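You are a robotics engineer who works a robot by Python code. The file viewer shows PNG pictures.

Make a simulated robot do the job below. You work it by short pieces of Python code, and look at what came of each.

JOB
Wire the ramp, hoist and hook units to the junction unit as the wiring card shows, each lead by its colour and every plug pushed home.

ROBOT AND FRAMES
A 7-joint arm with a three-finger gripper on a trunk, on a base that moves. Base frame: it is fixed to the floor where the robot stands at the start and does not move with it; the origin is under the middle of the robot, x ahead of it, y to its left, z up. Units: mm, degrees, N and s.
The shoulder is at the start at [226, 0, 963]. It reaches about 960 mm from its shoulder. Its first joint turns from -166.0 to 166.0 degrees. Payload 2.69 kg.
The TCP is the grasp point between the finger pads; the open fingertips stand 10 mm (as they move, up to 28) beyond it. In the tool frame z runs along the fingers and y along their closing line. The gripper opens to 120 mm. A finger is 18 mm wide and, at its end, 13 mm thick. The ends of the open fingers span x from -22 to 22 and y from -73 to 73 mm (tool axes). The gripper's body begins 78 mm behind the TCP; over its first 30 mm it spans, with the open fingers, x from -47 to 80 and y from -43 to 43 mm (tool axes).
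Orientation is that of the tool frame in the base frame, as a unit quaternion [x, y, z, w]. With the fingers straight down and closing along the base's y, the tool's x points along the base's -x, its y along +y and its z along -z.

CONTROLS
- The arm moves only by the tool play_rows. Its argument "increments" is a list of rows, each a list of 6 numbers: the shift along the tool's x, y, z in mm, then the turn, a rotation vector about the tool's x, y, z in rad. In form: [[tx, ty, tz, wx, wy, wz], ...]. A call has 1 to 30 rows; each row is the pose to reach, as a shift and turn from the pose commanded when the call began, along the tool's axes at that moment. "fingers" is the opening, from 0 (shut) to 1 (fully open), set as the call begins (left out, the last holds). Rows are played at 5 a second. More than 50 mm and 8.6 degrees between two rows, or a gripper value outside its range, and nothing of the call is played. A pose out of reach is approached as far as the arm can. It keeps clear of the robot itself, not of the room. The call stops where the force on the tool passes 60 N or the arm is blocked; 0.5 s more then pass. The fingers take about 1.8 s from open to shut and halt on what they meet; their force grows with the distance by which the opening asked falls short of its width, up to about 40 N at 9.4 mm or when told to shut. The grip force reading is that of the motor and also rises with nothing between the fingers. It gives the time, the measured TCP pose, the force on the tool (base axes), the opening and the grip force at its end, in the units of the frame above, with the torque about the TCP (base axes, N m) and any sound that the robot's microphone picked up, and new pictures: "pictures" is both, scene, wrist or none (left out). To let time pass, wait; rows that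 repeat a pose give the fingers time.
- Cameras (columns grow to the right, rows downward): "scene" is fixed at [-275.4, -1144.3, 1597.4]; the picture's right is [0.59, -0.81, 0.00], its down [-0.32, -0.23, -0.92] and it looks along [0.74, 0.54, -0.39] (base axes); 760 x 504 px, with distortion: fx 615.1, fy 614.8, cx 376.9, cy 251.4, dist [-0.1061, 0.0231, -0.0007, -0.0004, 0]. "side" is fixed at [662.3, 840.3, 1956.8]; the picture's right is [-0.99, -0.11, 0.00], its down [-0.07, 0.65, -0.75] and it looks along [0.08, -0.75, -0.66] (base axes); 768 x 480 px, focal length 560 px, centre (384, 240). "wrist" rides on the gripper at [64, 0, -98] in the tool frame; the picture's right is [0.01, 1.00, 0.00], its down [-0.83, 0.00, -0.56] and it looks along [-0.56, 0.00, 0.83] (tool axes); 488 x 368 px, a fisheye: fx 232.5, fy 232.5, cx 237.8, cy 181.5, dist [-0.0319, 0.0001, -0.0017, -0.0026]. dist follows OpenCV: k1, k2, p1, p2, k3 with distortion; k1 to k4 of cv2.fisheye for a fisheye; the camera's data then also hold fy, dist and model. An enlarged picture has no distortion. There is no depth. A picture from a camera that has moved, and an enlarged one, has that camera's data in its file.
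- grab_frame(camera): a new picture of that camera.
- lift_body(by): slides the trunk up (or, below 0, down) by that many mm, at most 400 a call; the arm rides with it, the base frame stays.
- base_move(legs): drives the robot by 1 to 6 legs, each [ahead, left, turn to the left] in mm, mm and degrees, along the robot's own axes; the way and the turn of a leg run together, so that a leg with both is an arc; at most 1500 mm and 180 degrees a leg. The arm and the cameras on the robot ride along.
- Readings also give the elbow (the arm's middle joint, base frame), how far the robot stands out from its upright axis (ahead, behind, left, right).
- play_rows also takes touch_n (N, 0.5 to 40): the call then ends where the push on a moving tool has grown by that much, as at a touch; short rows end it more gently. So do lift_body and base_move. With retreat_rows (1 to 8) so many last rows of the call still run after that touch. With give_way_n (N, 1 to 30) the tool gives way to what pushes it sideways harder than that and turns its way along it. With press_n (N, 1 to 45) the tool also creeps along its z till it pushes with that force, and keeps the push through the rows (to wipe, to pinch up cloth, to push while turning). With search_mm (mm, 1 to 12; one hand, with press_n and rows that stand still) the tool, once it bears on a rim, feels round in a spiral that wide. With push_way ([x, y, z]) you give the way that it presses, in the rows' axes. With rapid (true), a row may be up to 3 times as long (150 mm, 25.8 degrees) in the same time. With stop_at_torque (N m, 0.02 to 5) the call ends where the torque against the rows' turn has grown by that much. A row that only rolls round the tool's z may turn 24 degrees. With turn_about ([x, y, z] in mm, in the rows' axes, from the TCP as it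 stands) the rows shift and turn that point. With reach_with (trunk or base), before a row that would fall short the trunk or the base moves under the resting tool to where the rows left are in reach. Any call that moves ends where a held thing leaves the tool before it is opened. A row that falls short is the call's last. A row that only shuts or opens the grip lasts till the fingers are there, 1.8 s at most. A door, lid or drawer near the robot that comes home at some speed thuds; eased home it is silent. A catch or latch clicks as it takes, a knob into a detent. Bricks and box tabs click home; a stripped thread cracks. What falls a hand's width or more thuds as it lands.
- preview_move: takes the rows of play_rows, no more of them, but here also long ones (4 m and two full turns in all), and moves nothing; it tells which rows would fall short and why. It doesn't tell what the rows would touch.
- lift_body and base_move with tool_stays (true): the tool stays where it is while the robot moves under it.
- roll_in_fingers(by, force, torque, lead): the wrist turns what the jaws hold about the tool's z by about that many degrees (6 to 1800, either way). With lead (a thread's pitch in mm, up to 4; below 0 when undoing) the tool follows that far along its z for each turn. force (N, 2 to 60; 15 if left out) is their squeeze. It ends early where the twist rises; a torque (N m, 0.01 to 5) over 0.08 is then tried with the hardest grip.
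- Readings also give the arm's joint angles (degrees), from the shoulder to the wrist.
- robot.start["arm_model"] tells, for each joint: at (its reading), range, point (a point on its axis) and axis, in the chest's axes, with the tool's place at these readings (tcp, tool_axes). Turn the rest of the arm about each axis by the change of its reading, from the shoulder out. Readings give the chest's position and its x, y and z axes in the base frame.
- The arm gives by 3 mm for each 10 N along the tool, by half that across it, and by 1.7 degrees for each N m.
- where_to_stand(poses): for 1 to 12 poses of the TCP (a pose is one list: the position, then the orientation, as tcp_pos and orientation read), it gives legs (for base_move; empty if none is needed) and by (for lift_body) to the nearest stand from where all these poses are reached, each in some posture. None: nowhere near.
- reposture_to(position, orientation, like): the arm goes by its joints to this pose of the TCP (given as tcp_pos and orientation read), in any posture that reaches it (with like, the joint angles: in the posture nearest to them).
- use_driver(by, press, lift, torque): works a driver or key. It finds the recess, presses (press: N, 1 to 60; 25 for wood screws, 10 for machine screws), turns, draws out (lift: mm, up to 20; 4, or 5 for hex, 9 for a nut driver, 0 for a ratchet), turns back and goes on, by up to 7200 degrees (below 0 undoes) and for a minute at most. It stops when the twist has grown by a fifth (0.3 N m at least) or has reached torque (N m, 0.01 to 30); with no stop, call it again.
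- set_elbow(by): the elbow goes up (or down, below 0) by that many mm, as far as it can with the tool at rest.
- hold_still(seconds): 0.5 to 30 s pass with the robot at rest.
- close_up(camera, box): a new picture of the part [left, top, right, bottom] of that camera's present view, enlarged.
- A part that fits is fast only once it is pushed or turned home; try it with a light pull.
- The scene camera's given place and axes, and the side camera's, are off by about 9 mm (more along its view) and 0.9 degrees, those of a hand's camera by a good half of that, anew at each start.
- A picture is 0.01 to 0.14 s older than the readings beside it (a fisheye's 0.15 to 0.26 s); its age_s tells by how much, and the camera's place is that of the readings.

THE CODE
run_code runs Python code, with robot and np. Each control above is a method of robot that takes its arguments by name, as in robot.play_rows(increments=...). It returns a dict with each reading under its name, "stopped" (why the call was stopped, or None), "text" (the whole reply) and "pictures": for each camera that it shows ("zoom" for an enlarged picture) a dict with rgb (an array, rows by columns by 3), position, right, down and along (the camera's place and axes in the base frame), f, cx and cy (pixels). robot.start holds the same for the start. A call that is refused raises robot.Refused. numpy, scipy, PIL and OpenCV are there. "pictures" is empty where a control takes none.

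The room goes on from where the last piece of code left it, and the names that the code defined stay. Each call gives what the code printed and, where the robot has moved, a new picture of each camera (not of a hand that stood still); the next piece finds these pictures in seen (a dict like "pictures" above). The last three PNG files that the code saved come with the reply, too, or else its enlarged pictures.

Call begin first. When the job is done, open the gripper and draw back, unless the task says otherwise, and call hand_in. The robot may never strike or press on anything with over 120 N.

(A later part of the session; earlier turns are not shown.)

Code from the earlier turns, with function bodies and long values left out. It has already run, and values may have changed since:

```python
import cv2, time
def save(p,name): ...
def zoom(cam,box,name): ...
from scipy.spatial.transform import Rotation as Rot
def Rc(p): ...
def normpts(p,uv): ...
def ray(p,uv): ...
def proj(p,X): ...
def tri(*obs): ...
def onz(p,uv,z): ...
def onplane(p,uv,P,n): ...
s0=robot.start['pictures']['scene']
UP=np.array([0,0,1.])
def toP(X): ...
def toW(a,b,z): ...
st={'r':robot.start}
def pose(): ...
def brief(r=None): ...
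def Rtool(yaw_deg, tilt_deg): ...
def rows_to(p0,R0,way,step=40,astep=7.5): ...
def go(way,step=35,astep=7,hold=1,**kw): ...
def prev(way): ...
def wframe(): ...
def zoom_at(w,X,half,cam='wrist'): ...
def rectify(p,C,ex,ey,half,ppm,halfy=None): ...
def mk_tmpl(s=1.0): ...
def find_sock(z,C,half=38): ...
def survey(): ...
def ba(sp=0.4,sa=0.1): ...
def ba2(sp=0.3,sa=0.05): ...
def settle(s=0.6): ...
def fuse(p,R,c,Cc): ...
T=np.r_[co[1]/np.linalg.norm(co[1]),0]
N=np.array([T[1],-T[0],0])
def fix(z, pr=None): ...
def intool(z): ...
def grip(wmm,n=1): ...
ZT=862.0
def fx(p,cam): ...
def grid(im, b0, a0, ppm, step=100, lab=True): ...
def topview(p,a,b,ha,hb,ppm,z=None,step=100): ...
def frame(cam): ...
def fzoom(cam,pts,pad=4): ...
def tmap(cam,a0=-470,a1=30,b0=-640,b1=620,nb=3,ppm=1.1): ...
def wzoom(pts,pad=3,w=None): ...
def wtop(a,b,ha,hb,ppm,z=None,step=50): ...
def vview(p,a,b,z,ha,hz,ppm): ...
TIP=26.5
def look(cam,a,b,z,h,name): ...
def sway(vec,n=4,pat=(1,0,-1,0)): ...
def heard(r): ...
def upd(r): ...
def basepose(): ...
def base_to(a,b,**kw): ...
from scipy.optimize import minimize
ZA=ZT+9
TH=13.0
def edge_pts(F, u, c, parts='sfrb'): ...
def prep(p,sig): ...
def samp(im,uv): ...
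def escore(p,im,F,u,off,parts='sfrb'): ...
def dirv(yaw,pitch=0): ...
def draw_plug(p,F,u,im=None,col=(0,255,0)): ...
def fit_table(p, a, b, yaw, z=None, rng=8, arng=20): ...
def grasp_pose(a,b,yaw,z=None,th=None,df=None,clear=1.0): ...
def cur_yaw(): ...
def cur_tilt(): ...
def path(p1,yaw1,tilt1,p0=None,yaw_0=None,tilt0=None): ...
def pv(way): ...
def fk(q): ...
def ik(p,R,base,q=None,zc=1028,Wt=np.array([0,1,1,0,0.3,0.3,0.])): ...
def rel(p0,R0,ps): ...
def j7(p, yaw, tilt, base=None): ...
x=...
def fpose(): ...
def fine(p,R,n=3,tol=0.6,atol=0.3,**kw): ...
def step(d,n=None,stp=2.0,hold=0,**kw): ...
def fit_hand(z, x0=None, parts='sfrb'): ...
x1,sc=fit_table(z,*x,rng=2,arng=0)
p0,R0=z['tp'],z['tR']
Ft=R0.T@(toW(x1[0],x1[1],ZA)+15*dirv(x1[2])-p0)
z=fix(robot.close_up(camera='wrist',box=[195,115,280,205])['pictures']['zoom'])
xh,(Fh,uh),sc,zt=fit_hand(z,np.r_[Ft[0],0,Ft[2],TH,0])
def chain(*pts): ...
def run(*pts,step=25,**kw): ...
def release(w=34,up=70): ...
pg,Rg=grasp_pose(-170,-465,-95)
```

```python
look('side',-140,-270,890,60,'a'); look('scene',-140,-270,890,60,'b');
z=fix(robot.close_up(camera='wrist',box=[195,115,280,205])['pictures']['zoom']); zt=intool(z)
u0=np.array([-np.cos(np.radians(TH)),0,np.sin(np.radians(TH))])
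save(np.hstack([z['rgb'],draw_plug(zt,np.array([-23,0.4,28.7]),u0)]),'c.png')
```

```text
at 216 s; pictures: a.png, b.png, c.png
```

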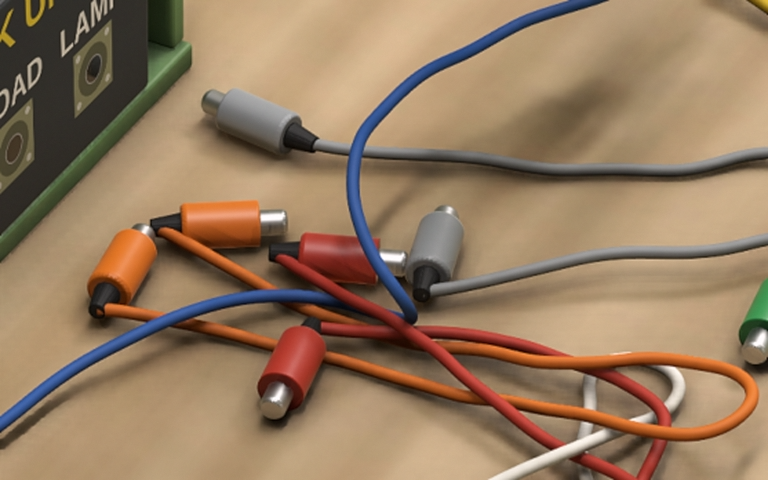

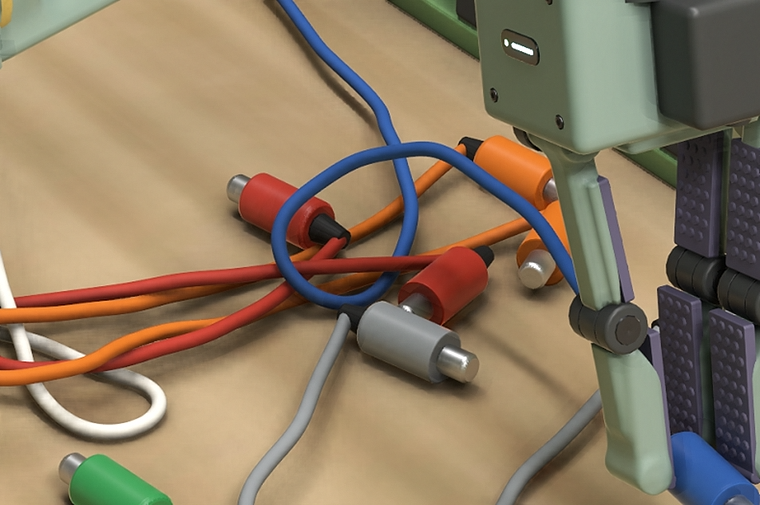

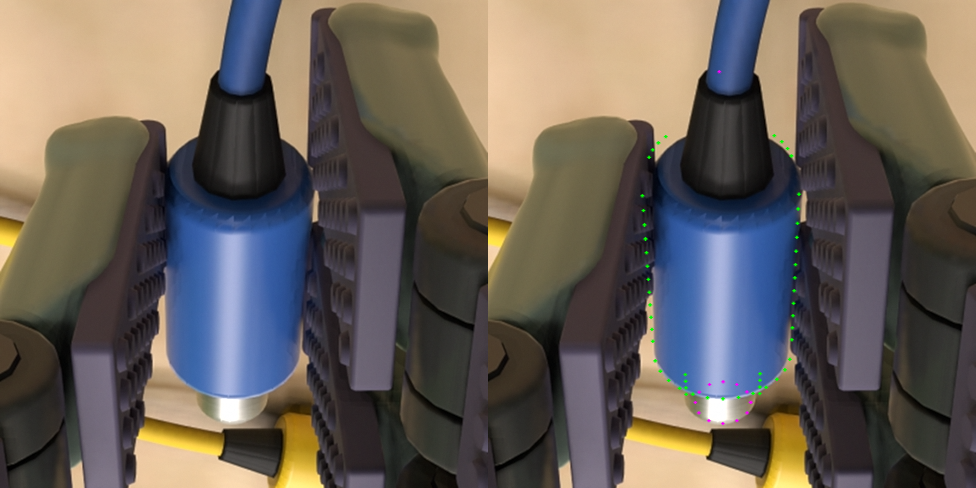

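```python
go((pg+UP*2,Rg),step=8,touch_n=4); settle(); brief(); release(30,110)
run((-230,-230,1040,-20,-12)); grip(110); settle(0.8); brief()
save(wtop(-200,-250,150,150,3.2),'a.png'); look('side',-200,-250,885,110,'b');
```

```text
t 219.2 P [-168.77 -451.39  896.4 ] F(n,t,z) [0.47 0.95 0.3 ] w 17.5 gf 40.4 stop None J [ 80.  99. -86.  85. -94.  97. -80.] elb [-525. -403. 1088.] {}
t 227.7 P [-229.09 -232.36 1042.1 ] F(n,t,z) [-0.52 -0.32 -0.1 ] w 109.9 gf 0.1 stop None J [  76.  111.  -72.   95.  -57.  113. -131.] elb [-504. -373. 1167.] {}
at 228 s; pictures: scene, wrist, side, a.png, b.png
```

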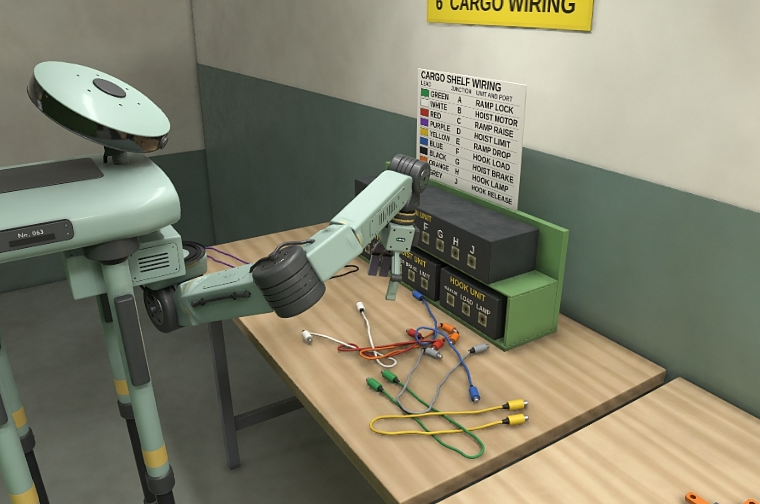

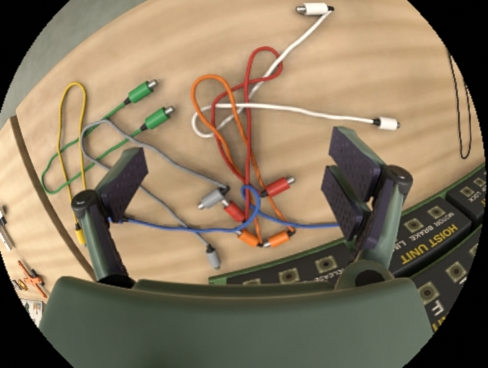

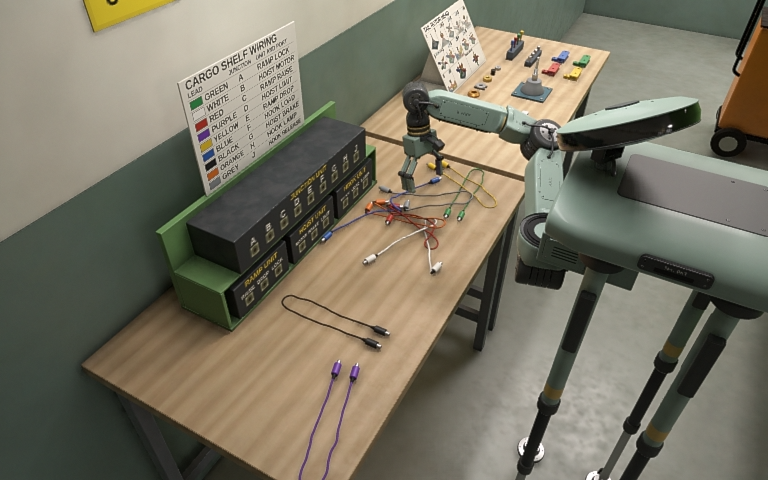

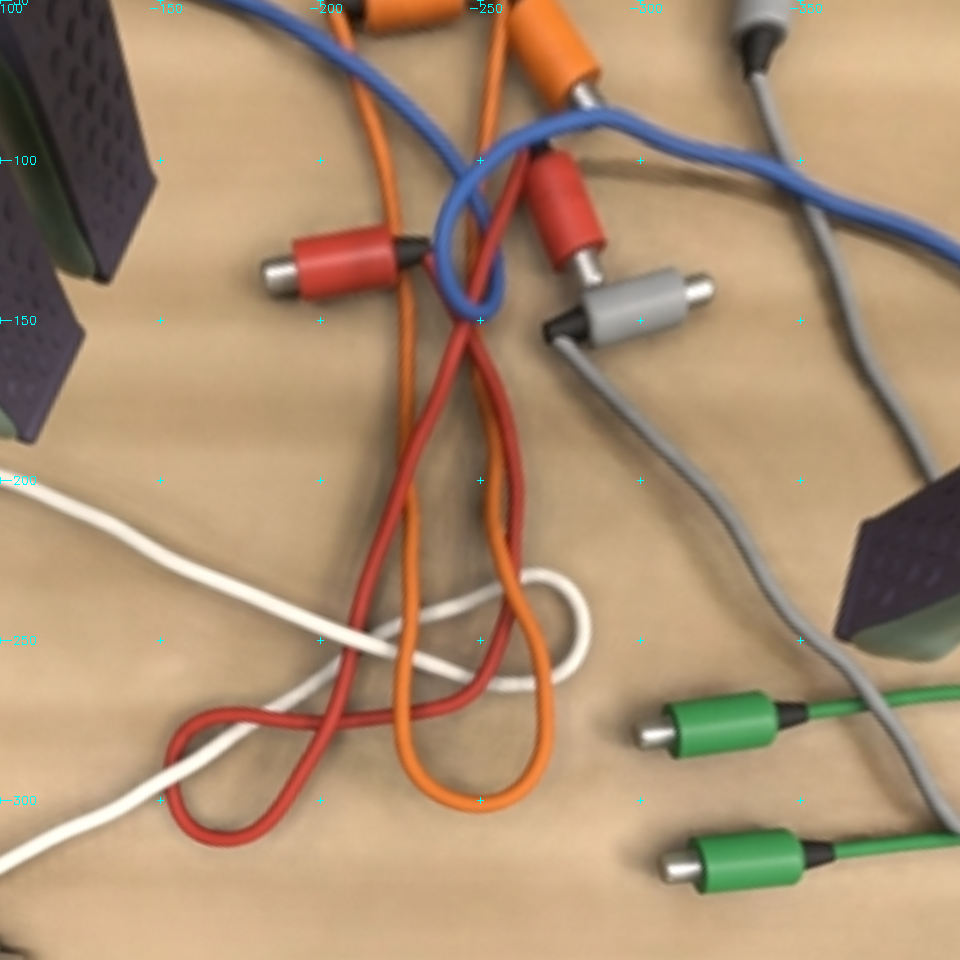

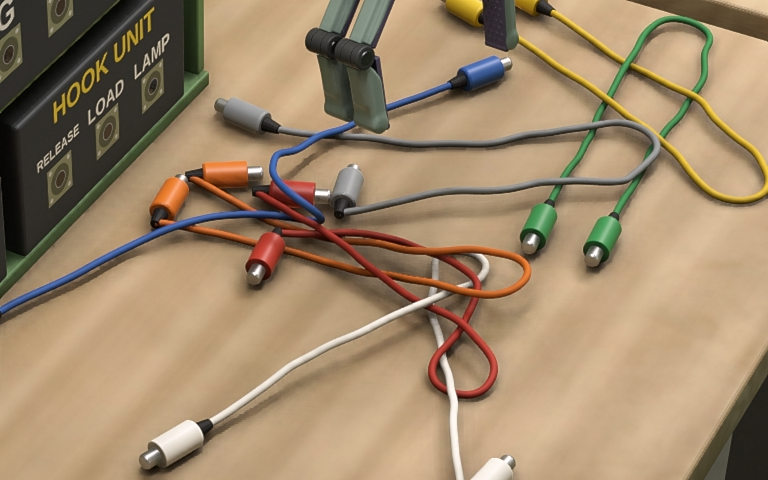

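```python
def heights(pts,cam='side',name='a',zmap=None,h=45):
    c=fix(wframe())['position']; zmap=zmap or ZT+6
    m=np.mean(pts,0); p=fzoom(cam,[toW(m[0]+i*h,m[1]+j*h,885+k*25) for i in(-1,1) for j in(-1,1) for k in(-1,1)]); im=p['rgb'].copy()
    for a,b in pts:
        X=toW(a,b,zmap)
        for z in range(865,921,5):
            Y=c+(X-c)*(z-c[2])/(X[2]-c[2]); q=proj(p,Y); cv2.circle(im,(int(q[0]),int(q[1])),2,(0,255,255),-1)
            if z%10==0: cv2.putText(im,str(z),(int(q[0])+4,int(q[1])+4),0,0.4,(0,255,255),1)
        print((a,b),[np.round(toP(c+(X-c)*(z-c[2])/(X[2]-c[2])),1) for z in(870,890)])
    save(im,name+'.png')
heights([(-293,-194),(-310,-180),(-262,-207)],'side','a'); heights([(-293,-194),(-310,-180),(-262,-207)],'scene','b')
```

```text
(-293, -194) [array([-292.8, -194.2,  870. ]), array([-291.1, -195.7,  890. ])]
(-310, -180) [array([-309.7, -180.2,  870. ]), array([-306.8, -182.7,  890. ])]
(-262, -207) [array([-262. , -207.1,  870. ]), array([-262.5, -207.7,  890. ])]
(-293, -194) [array([-292.8, -194.2,  870. ]), array([-291.1, -195.7,  890. ])]
(-310, -180) [array([-309.7, -180.2,  870. ]), array([-306.8, -182.7,  890. ])]
(-262, -207) [array([-262. , -207.1,  870. ]), array([-262.5, -207.7,  890. ])]
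at 228 s; pictures: a.png, b.png
```

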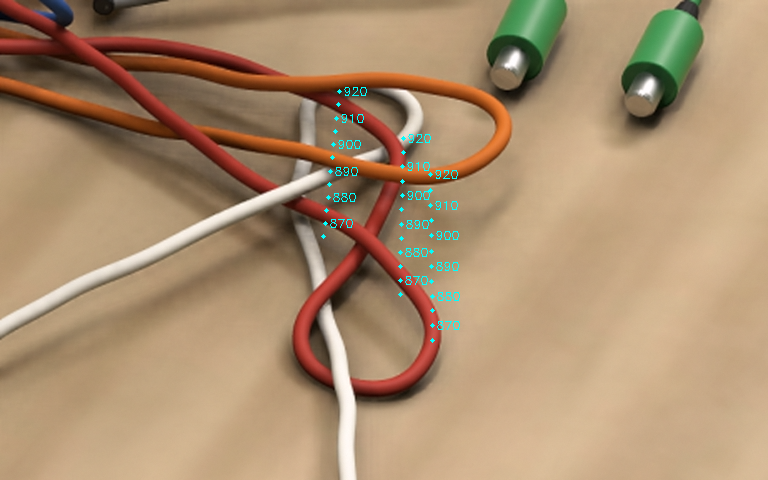

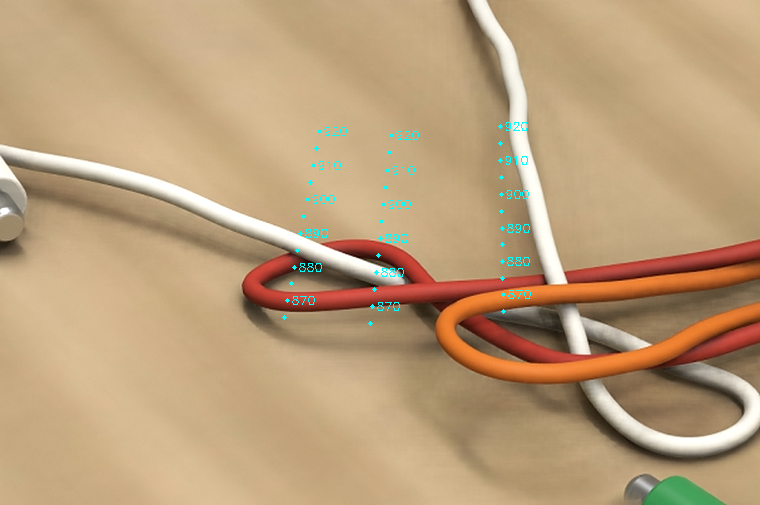

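```python
def Rlean(yaw,ln=0,lt=0):
    # fingers lean toward +N by ln and toward +T by lt (deg)
    return Rot.from_rotvec(np.radians(-T*ln+N*lt)).as_matrix()@Rtool(yaw,0)
grip(17); pg=toW(-300,-189.5,864.5+TIP)
run((pg+UP*60,-216,0)); go((pg+UP*25,Rtool(-216,0)),step=12); settle(0.5); fine(pg+UP*25,Rtool(-216,0),tol=1)
step(pg-fpose()[0],stp=3,touch_n=4); settle(); brief()
zoom('wrist',[170,70,310,210],'a')
grip(0); settle(); brief(); look('side',-290,-190,885,60,'b');
```

```text
t 244.3 P [-299.89 -189.46  891.9 ] F(n,t,z) [-0.07 -0.35 -0.4 ] w 16.9 gf 0.1 stop None J [ 90. 105. -80. 131. -72.  88.  78.] elb [-591. -405. 1131.] {}
t 245.9 P [-299.89 -189.46  891.9 ] F(n,t,z) [-0.78  1.09 -0.2 ] w 3.1 gf 39.9 stop None J [ 90. 105. -80. 131. -72.  88.  78.] elb [-591. -405. 1131.] {}
at 246 s; pictures: scene, wrist, side, a.png, b.png
```

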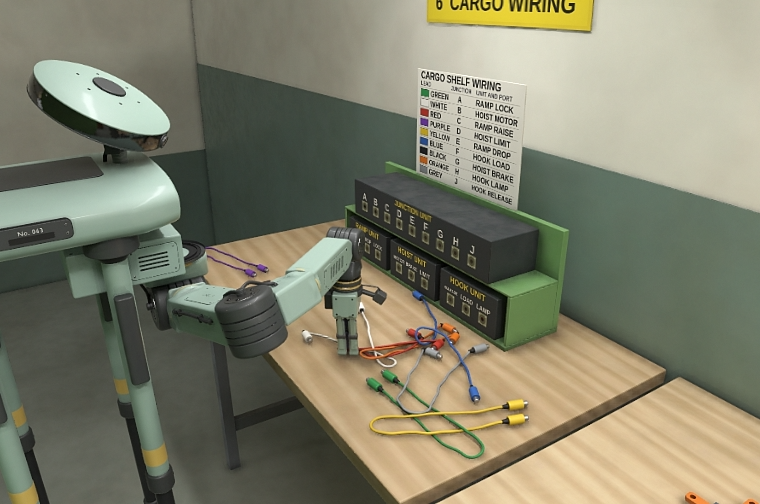

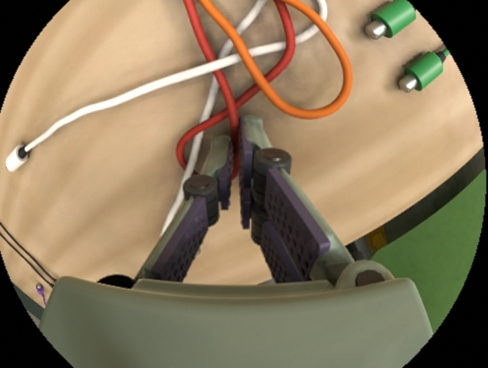

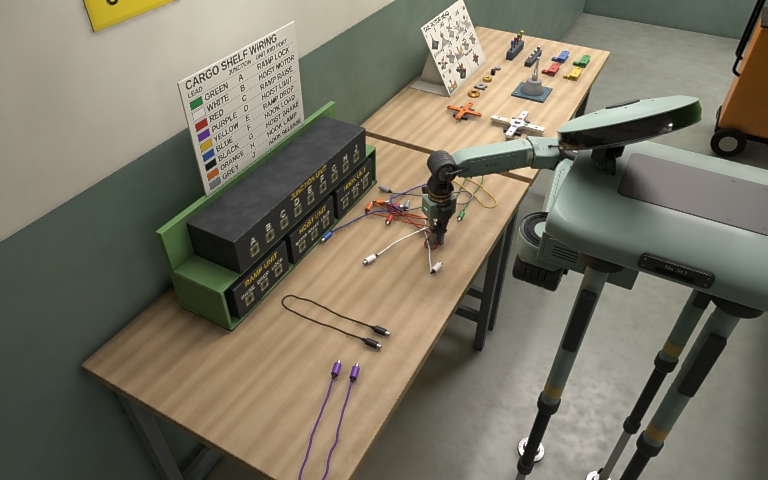

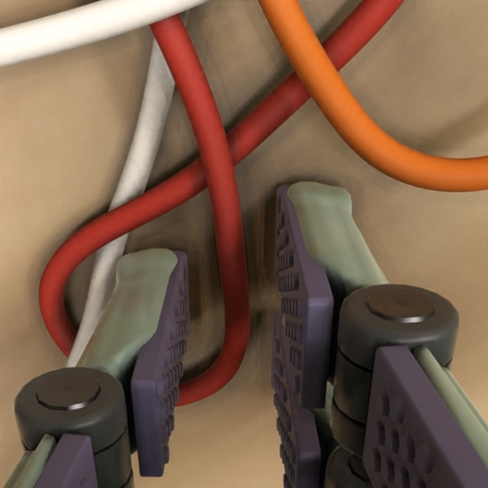

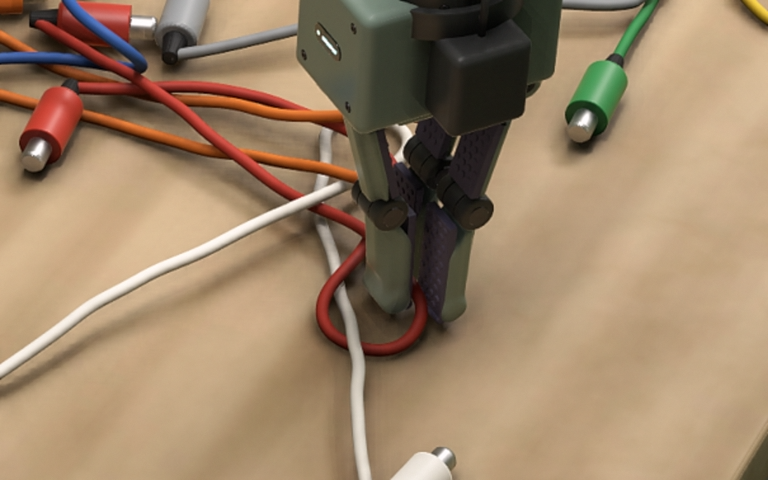

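```python
run((-305,-185,930,-216,0),(-345,-140,975,-216,0),(-350,-90,1000,-216,0),step=10); settle(); brief()
look('side',-220,-200,910,150,'a'); look('scene',-200,-220,900,120,'b');
```

```text
t 250.7 P [-350.29  -90.64  998.9 ] F(n,t,z) [ 0.15  0.17 -1.4 ] w 3.1 gf 40.1 stop None J [ 85. 114. -58. 134. -51.  94.  94.] elb [-563. -378. 1187.] {}
at 251 s; pictures: scene, wrist, side, a.png, b.png
```

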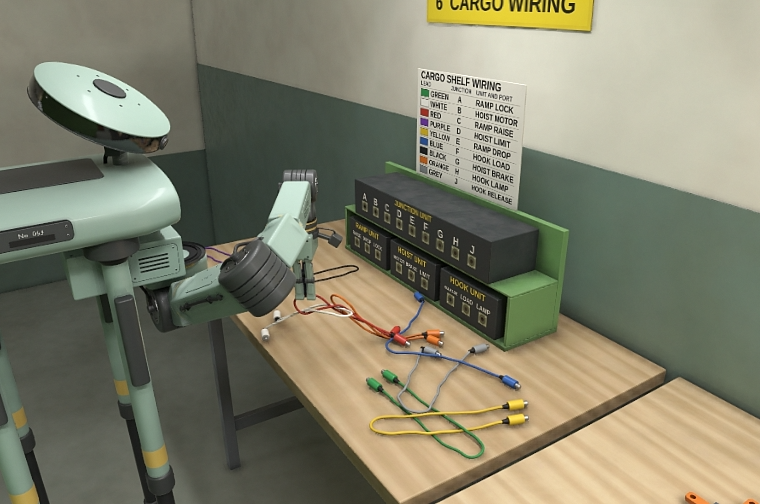

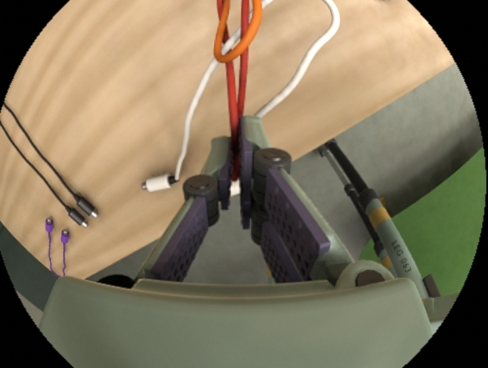

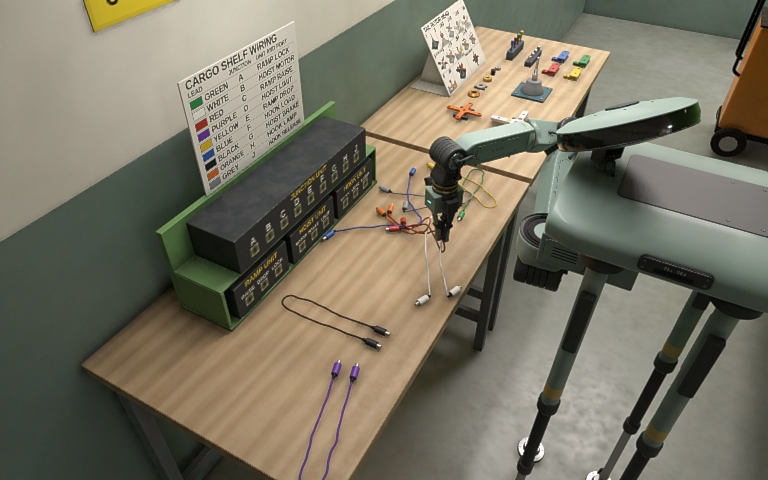

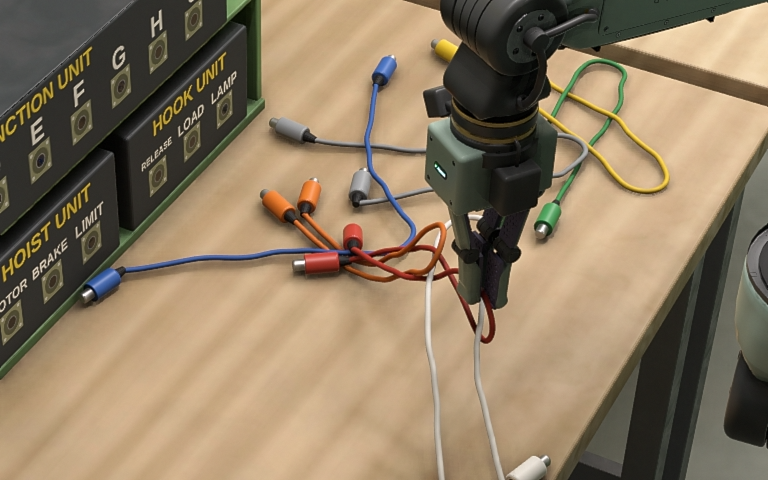

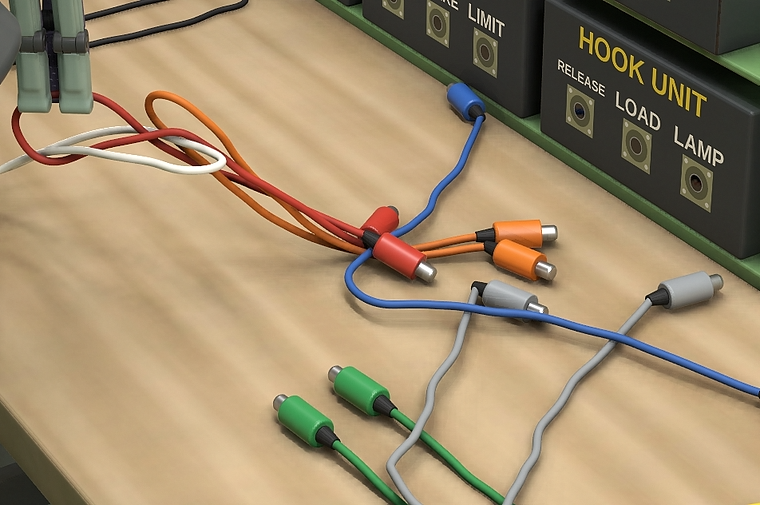

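```python
way=[(toW(-300,-90,1060),Rlean(-216,6)),(toW(-260,-90,1130),Rlean(-216,14))]; print(pv(way))
go(way,step=10); settle(1); brief()
look('side',-250,-120,960,170,'a'); look('scene',-250,-130,960,150,'b');
```

```text
True
t 255.7 P [-259.58  -88.98 1129.5 ] F(n,t,z) [ 0.52 -0.22 -1.3 ] w 3.1 gf 40.2 stop None J [ 74. 116. -49. 114. -59. 104.  91.] elb [-510. -355. 1208.] {}
at 256 s; pictures: scene, wrist, side, a.png, b.png
```

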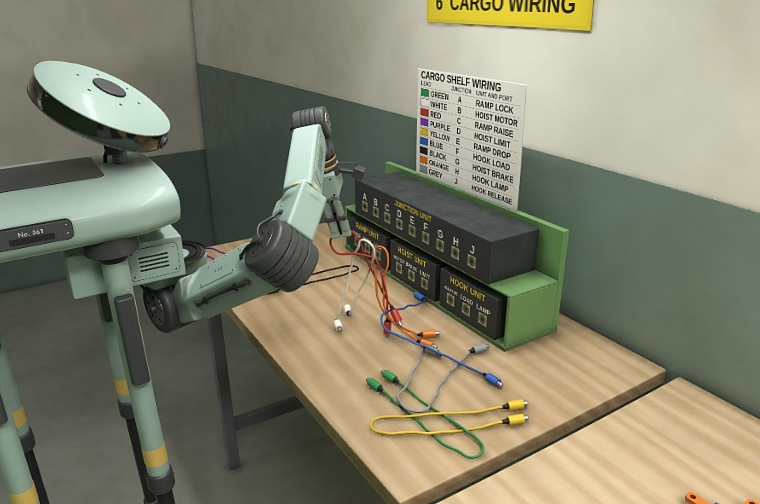

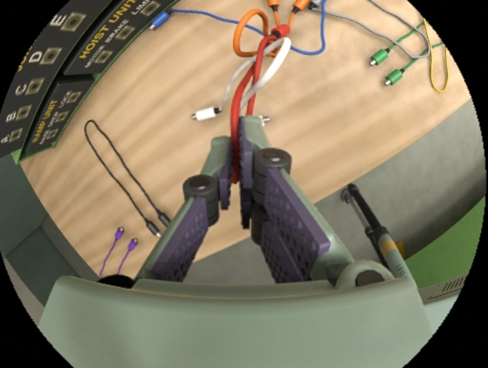

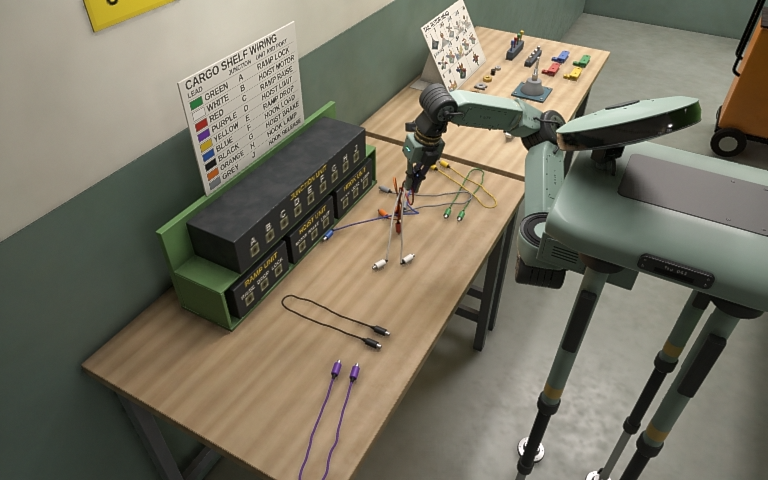

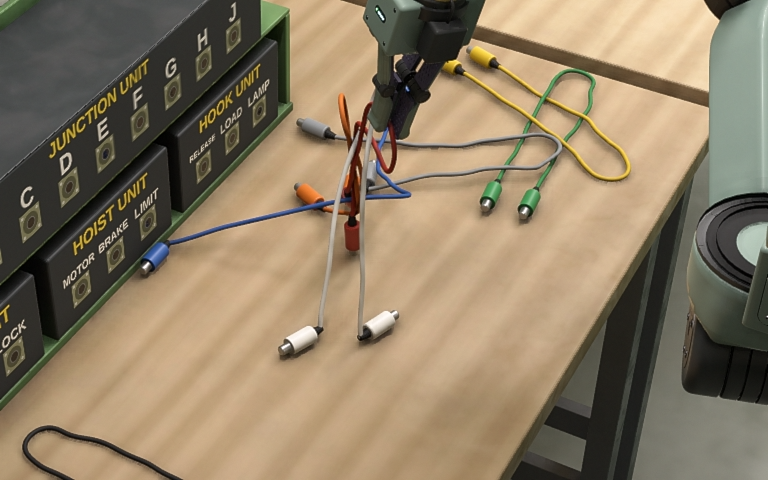

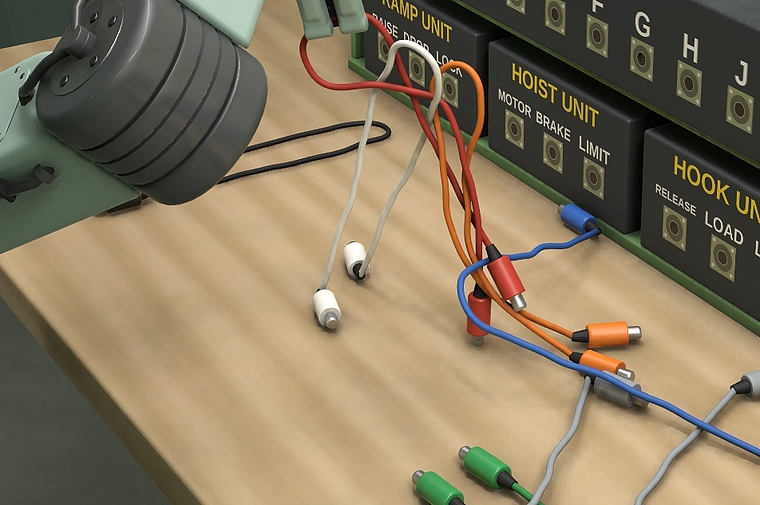

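```python
way=[(toW(-240,-70,1190),Rlean(-216,22)),(toW(-230,-10,1215),Rlean(-216,26))]; print(pv(way))
go(way,step=8); settle(1); brief()
look('side',-230,-100,990,180,'a'); look('scene',-230,-100,990,160,'b');
```

```text
True
t 260.7 P [-231.1   -10.31 1216.2 ] F(n,t,z) [-0.16 -0.39 -0.4 ] w 3.1 gf 40.2 stop None J [ 62. 124. -45. 105. -65. 104.  96.] elb [-467. -298. 1250.] {}
at 261 s; pictures: scene, wrist, side, a.png, b.png
```

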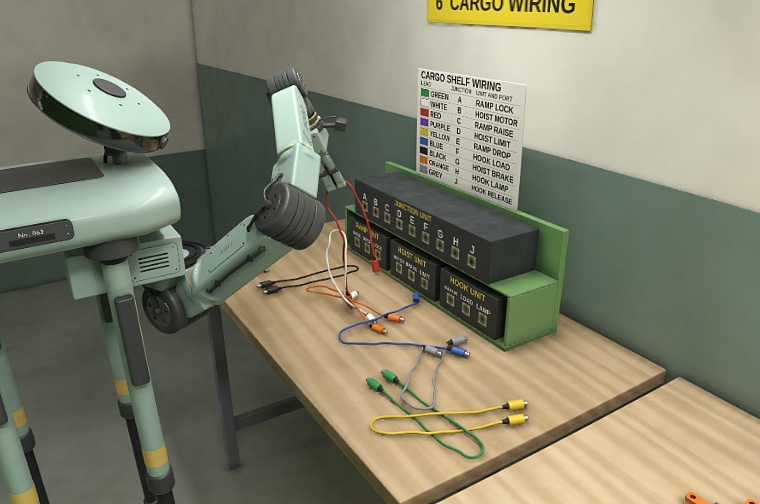

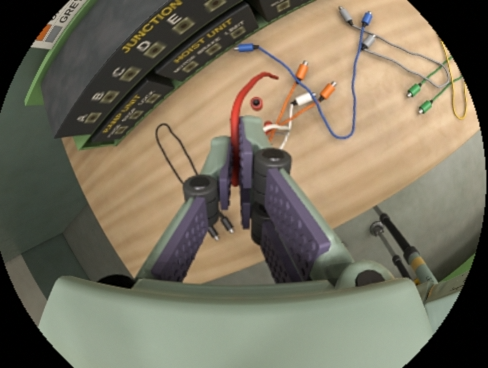

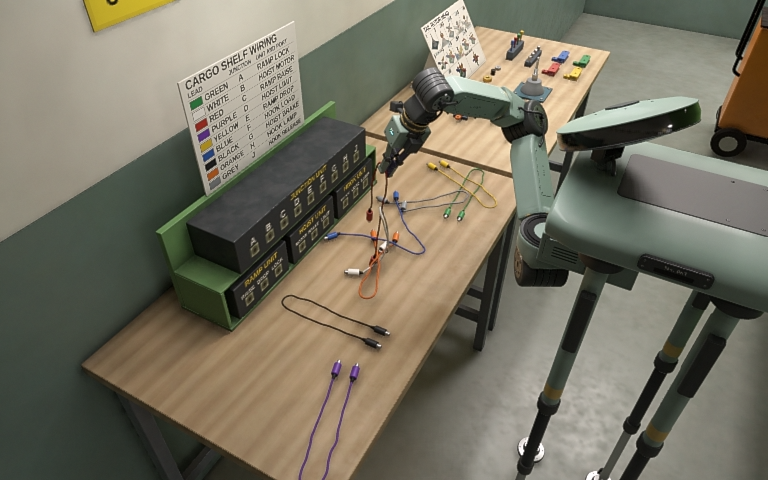

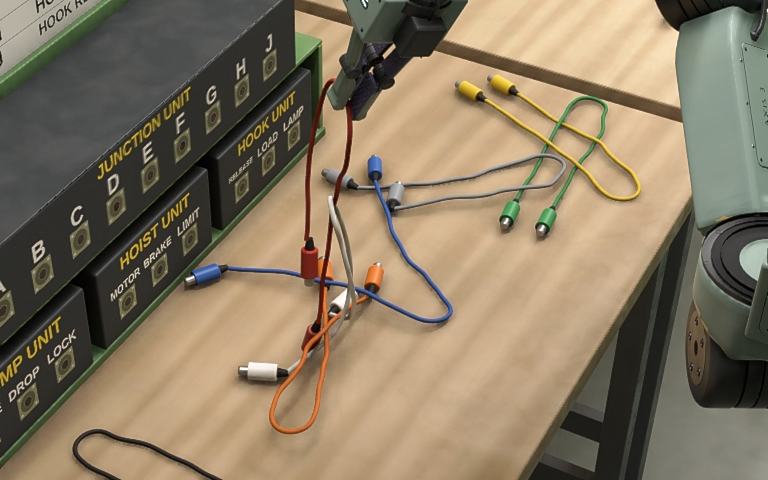

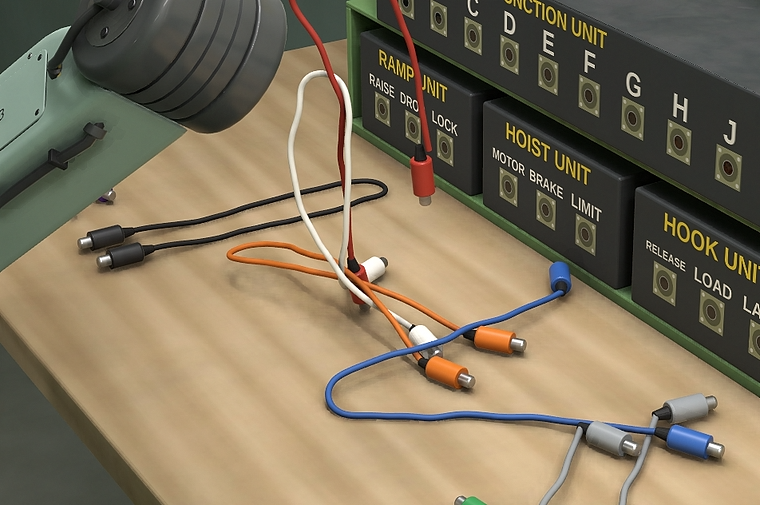

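```python
look('side',-215,-40,1030,60,'a'); look('scene',-215,-40,1030,60,'b');
way=[(toW(-200,0,1255),Rlean(-216,38))]; print(pv(way))
go(way,step=8,astep=2); settle(1); brief()
look('scene',-230,-60,990,160,'c');
```

```text
True
t 267.1 P [-199.86   -0.79 1254.9 ] F(n,t,z) [-0.02 -0.22 -0.9 ] w 3.1 gf 40.3 stop None J [ 58. 124. -43. 103. -77. 102.  97.] elb [-455. -290. 1251.] {}
at 267 s; pictures: scene, wrist, side, a.png, b.png, c.png
```

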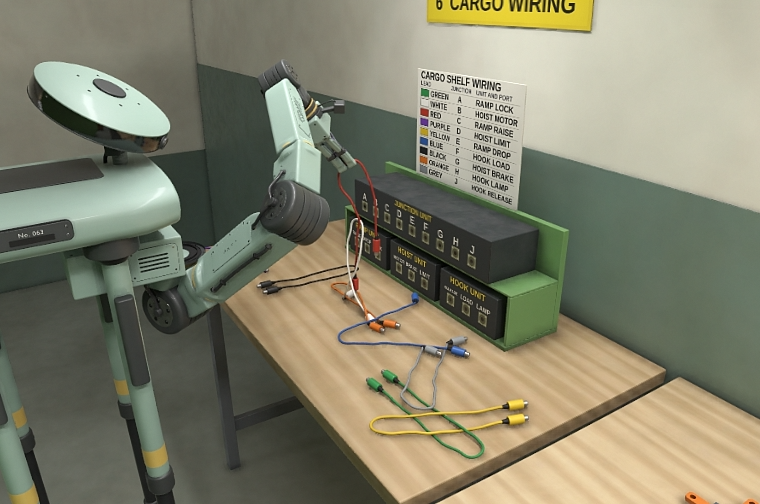

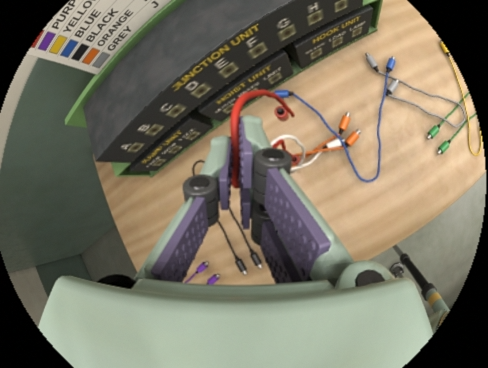

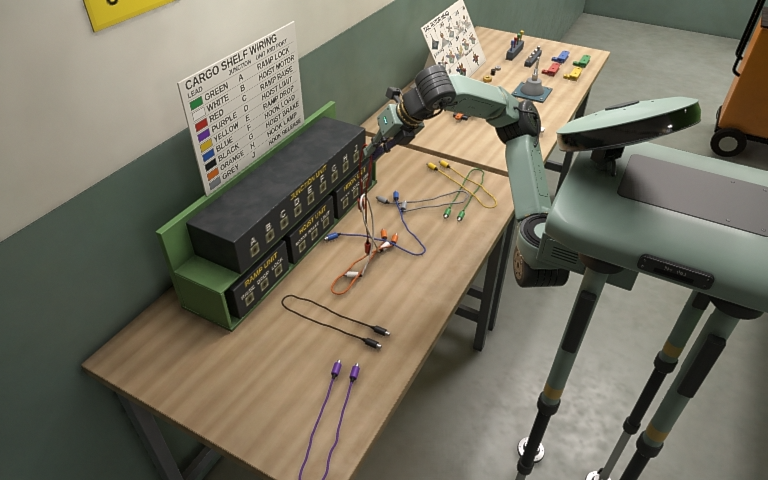

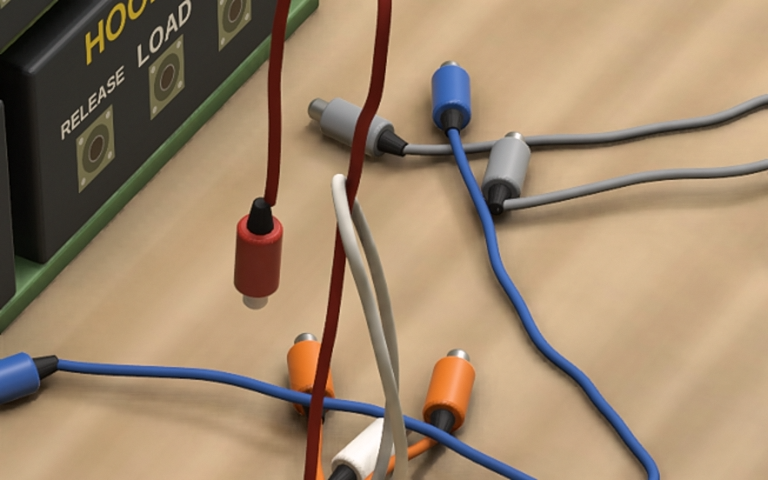

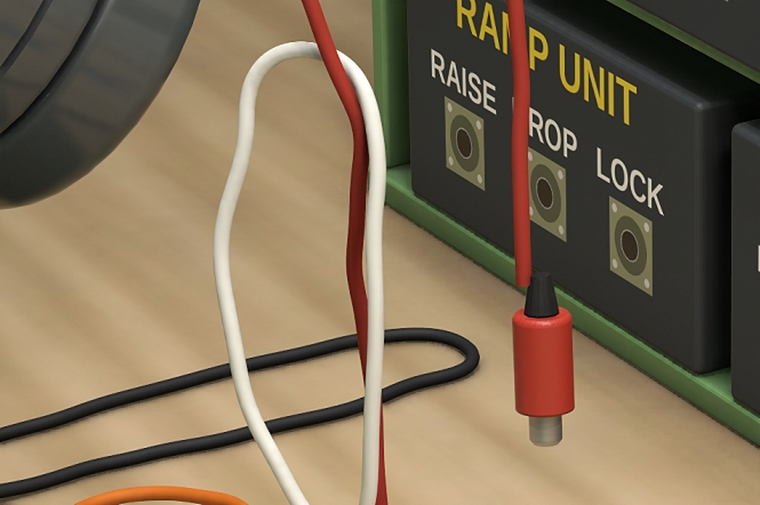

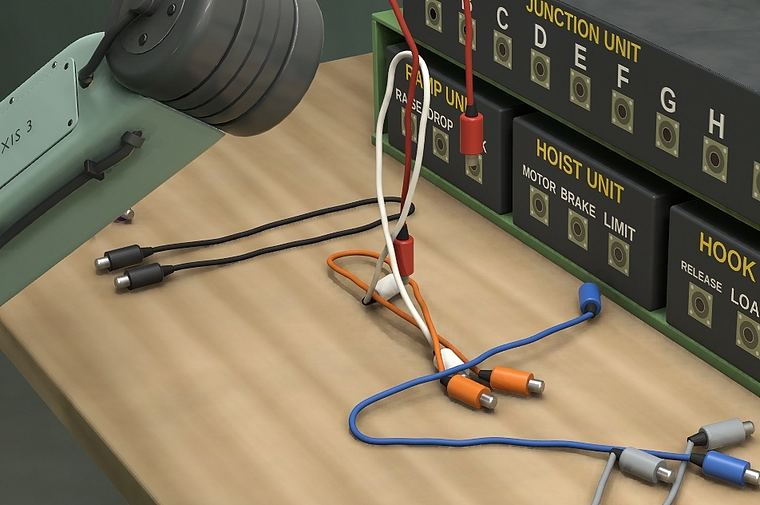

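```python
base_to(-850,110,touch_n=10); settle(1); brief()
look('side',-200,50,990,190,'a'); look('scene',-200,50,990,170,'b');
```

```text
base [-849.6  108.4    0.2] None
t 274.9 P [-199.6   167.62 1253.9 ] F(n,t,z) [-0.6  0.4  0.1] w 3.1 gf 39.9 stop None J [ 58. 124. -43. 103. -77. 102.  97.] elb [-455. -120. 1250.] {}
at 275 s; pictures: scene, wrist, side, a.png, b.png
```

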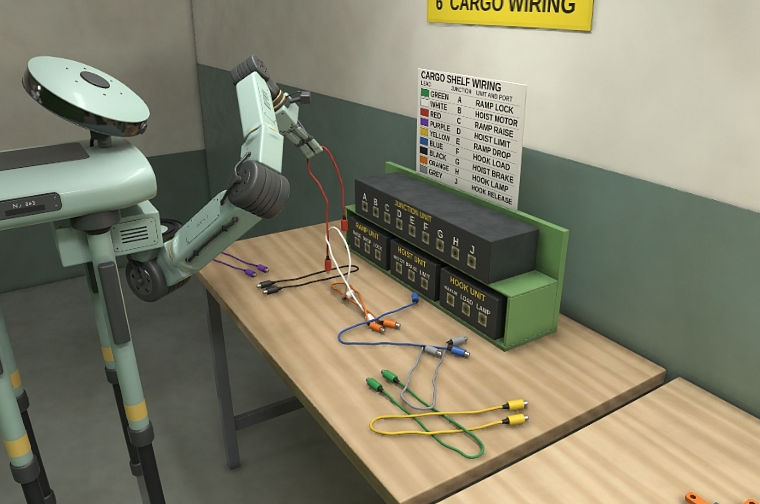

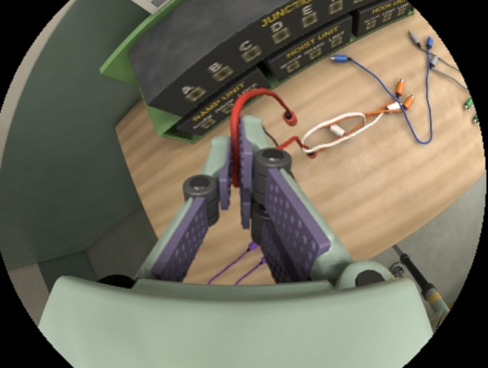

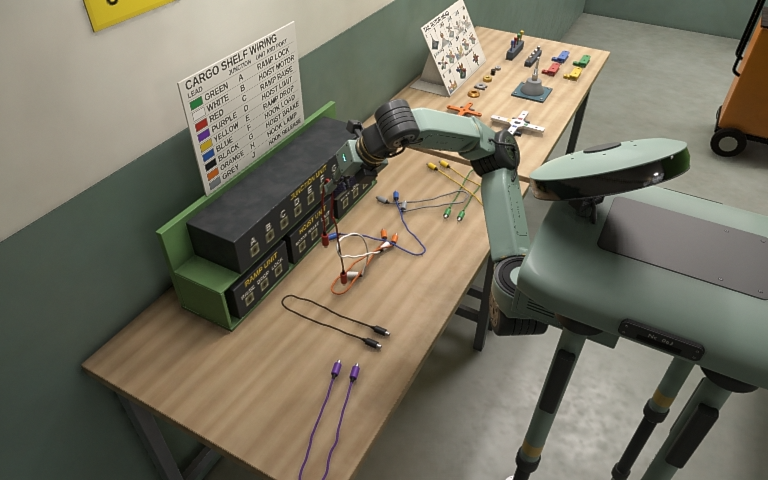

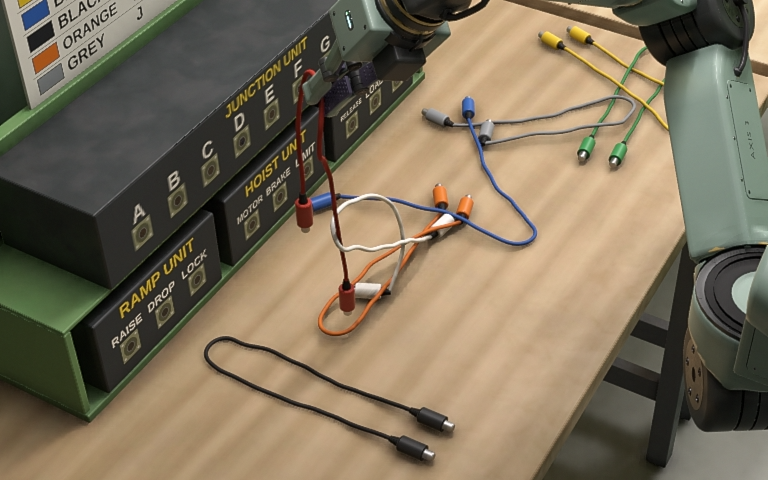

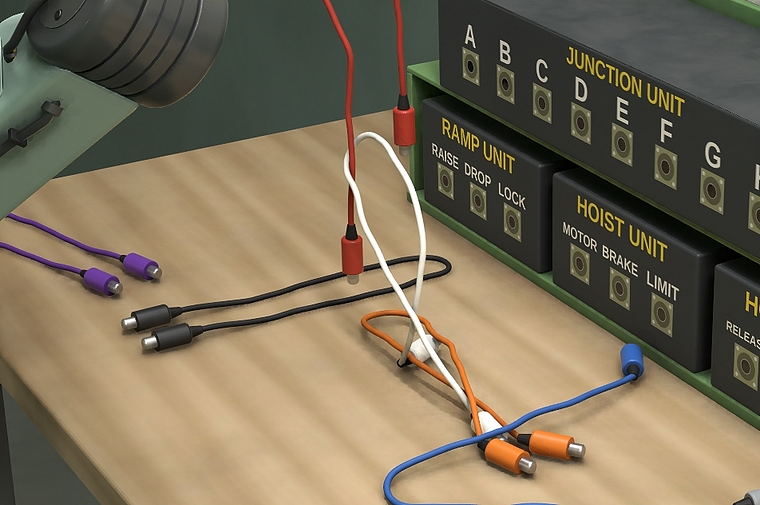

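```python
base_to(-850,260,touch_n=10); settle(1); brief()
look('side',-200,150,960,200,'a'); look('scene',-200,150,960,180,'b');
```

```text
base [-850.   259.3    0.2] None
t 280.6 P [-201.03  319.51 1253.1 ] F(n,t,z) [-0.66 -0.49 -0.5 ] w 3.1 gf 40.3 stop None J [ 58. 124. -43. 103. -77. 102.  97.] elb [-453.   33. 1248.] {}
at 281 s; pictures: scene, wrist, side, a.png, b.png
```

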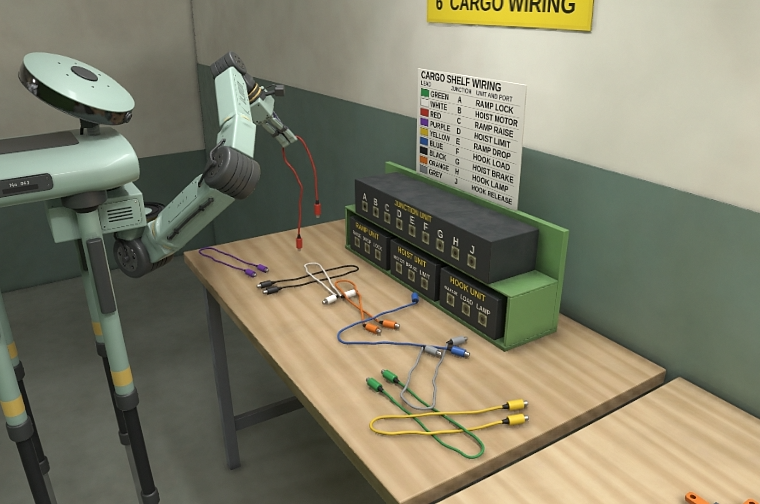

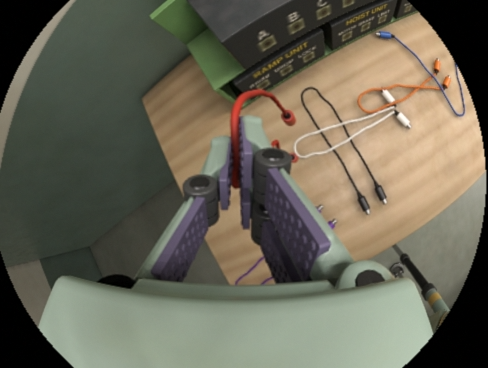

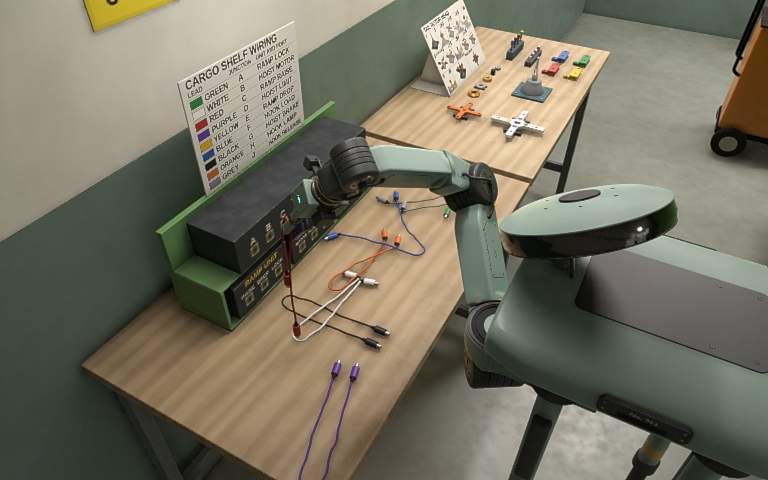

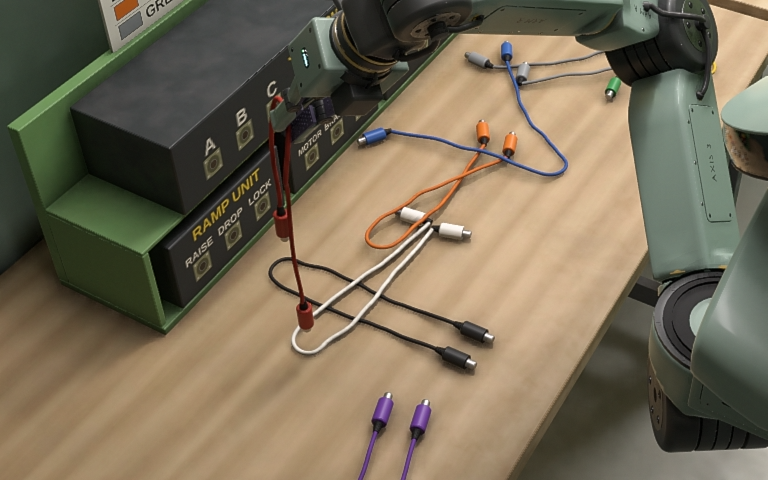

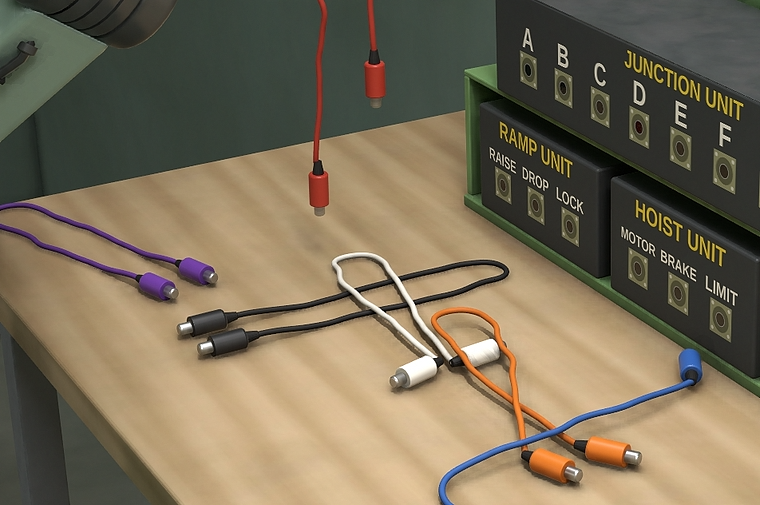

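```python
print(toP(onplane(fx(s0,'scene'),(199,66),toW(270,0,0),N)))
base_to(-830,400,touch_n=10); settle(1); brief()
way=[(toW(-100,510,1250),Rlean(-216,38)),(toW(20,510,1235),Rlean(-216,38))]; print(pv(way))
go(way,step=12); settle(2); brief()
look('side',-20,480,1000,200,'a');
```

```text
[ 270.   2746.62 1230.71]
base [-829.3  400.2    0.2] None
t 286.9 P [-180.28  458.97 1254.7 ] F(n,t,z) [-0.45  0.03 -0.6 ] w 3.1 gf 39.6 stop None J [ 58. 124. -43. 103. -77. 102.  97.] elb [-433.  173. 1251.] {}
True
t 293.3 P [  19.64  509.5  1235.5 ] F(n,t,z) [ 0.55 -0.53 -0.5 ] w 3.1 gf 39.9 stop None J [  28.  118.  -62.   70. -100.   98.   81.] elb [-315.  283. 1212.] {}
at 293 s; pictures: scene, wrist, side, a.png
```

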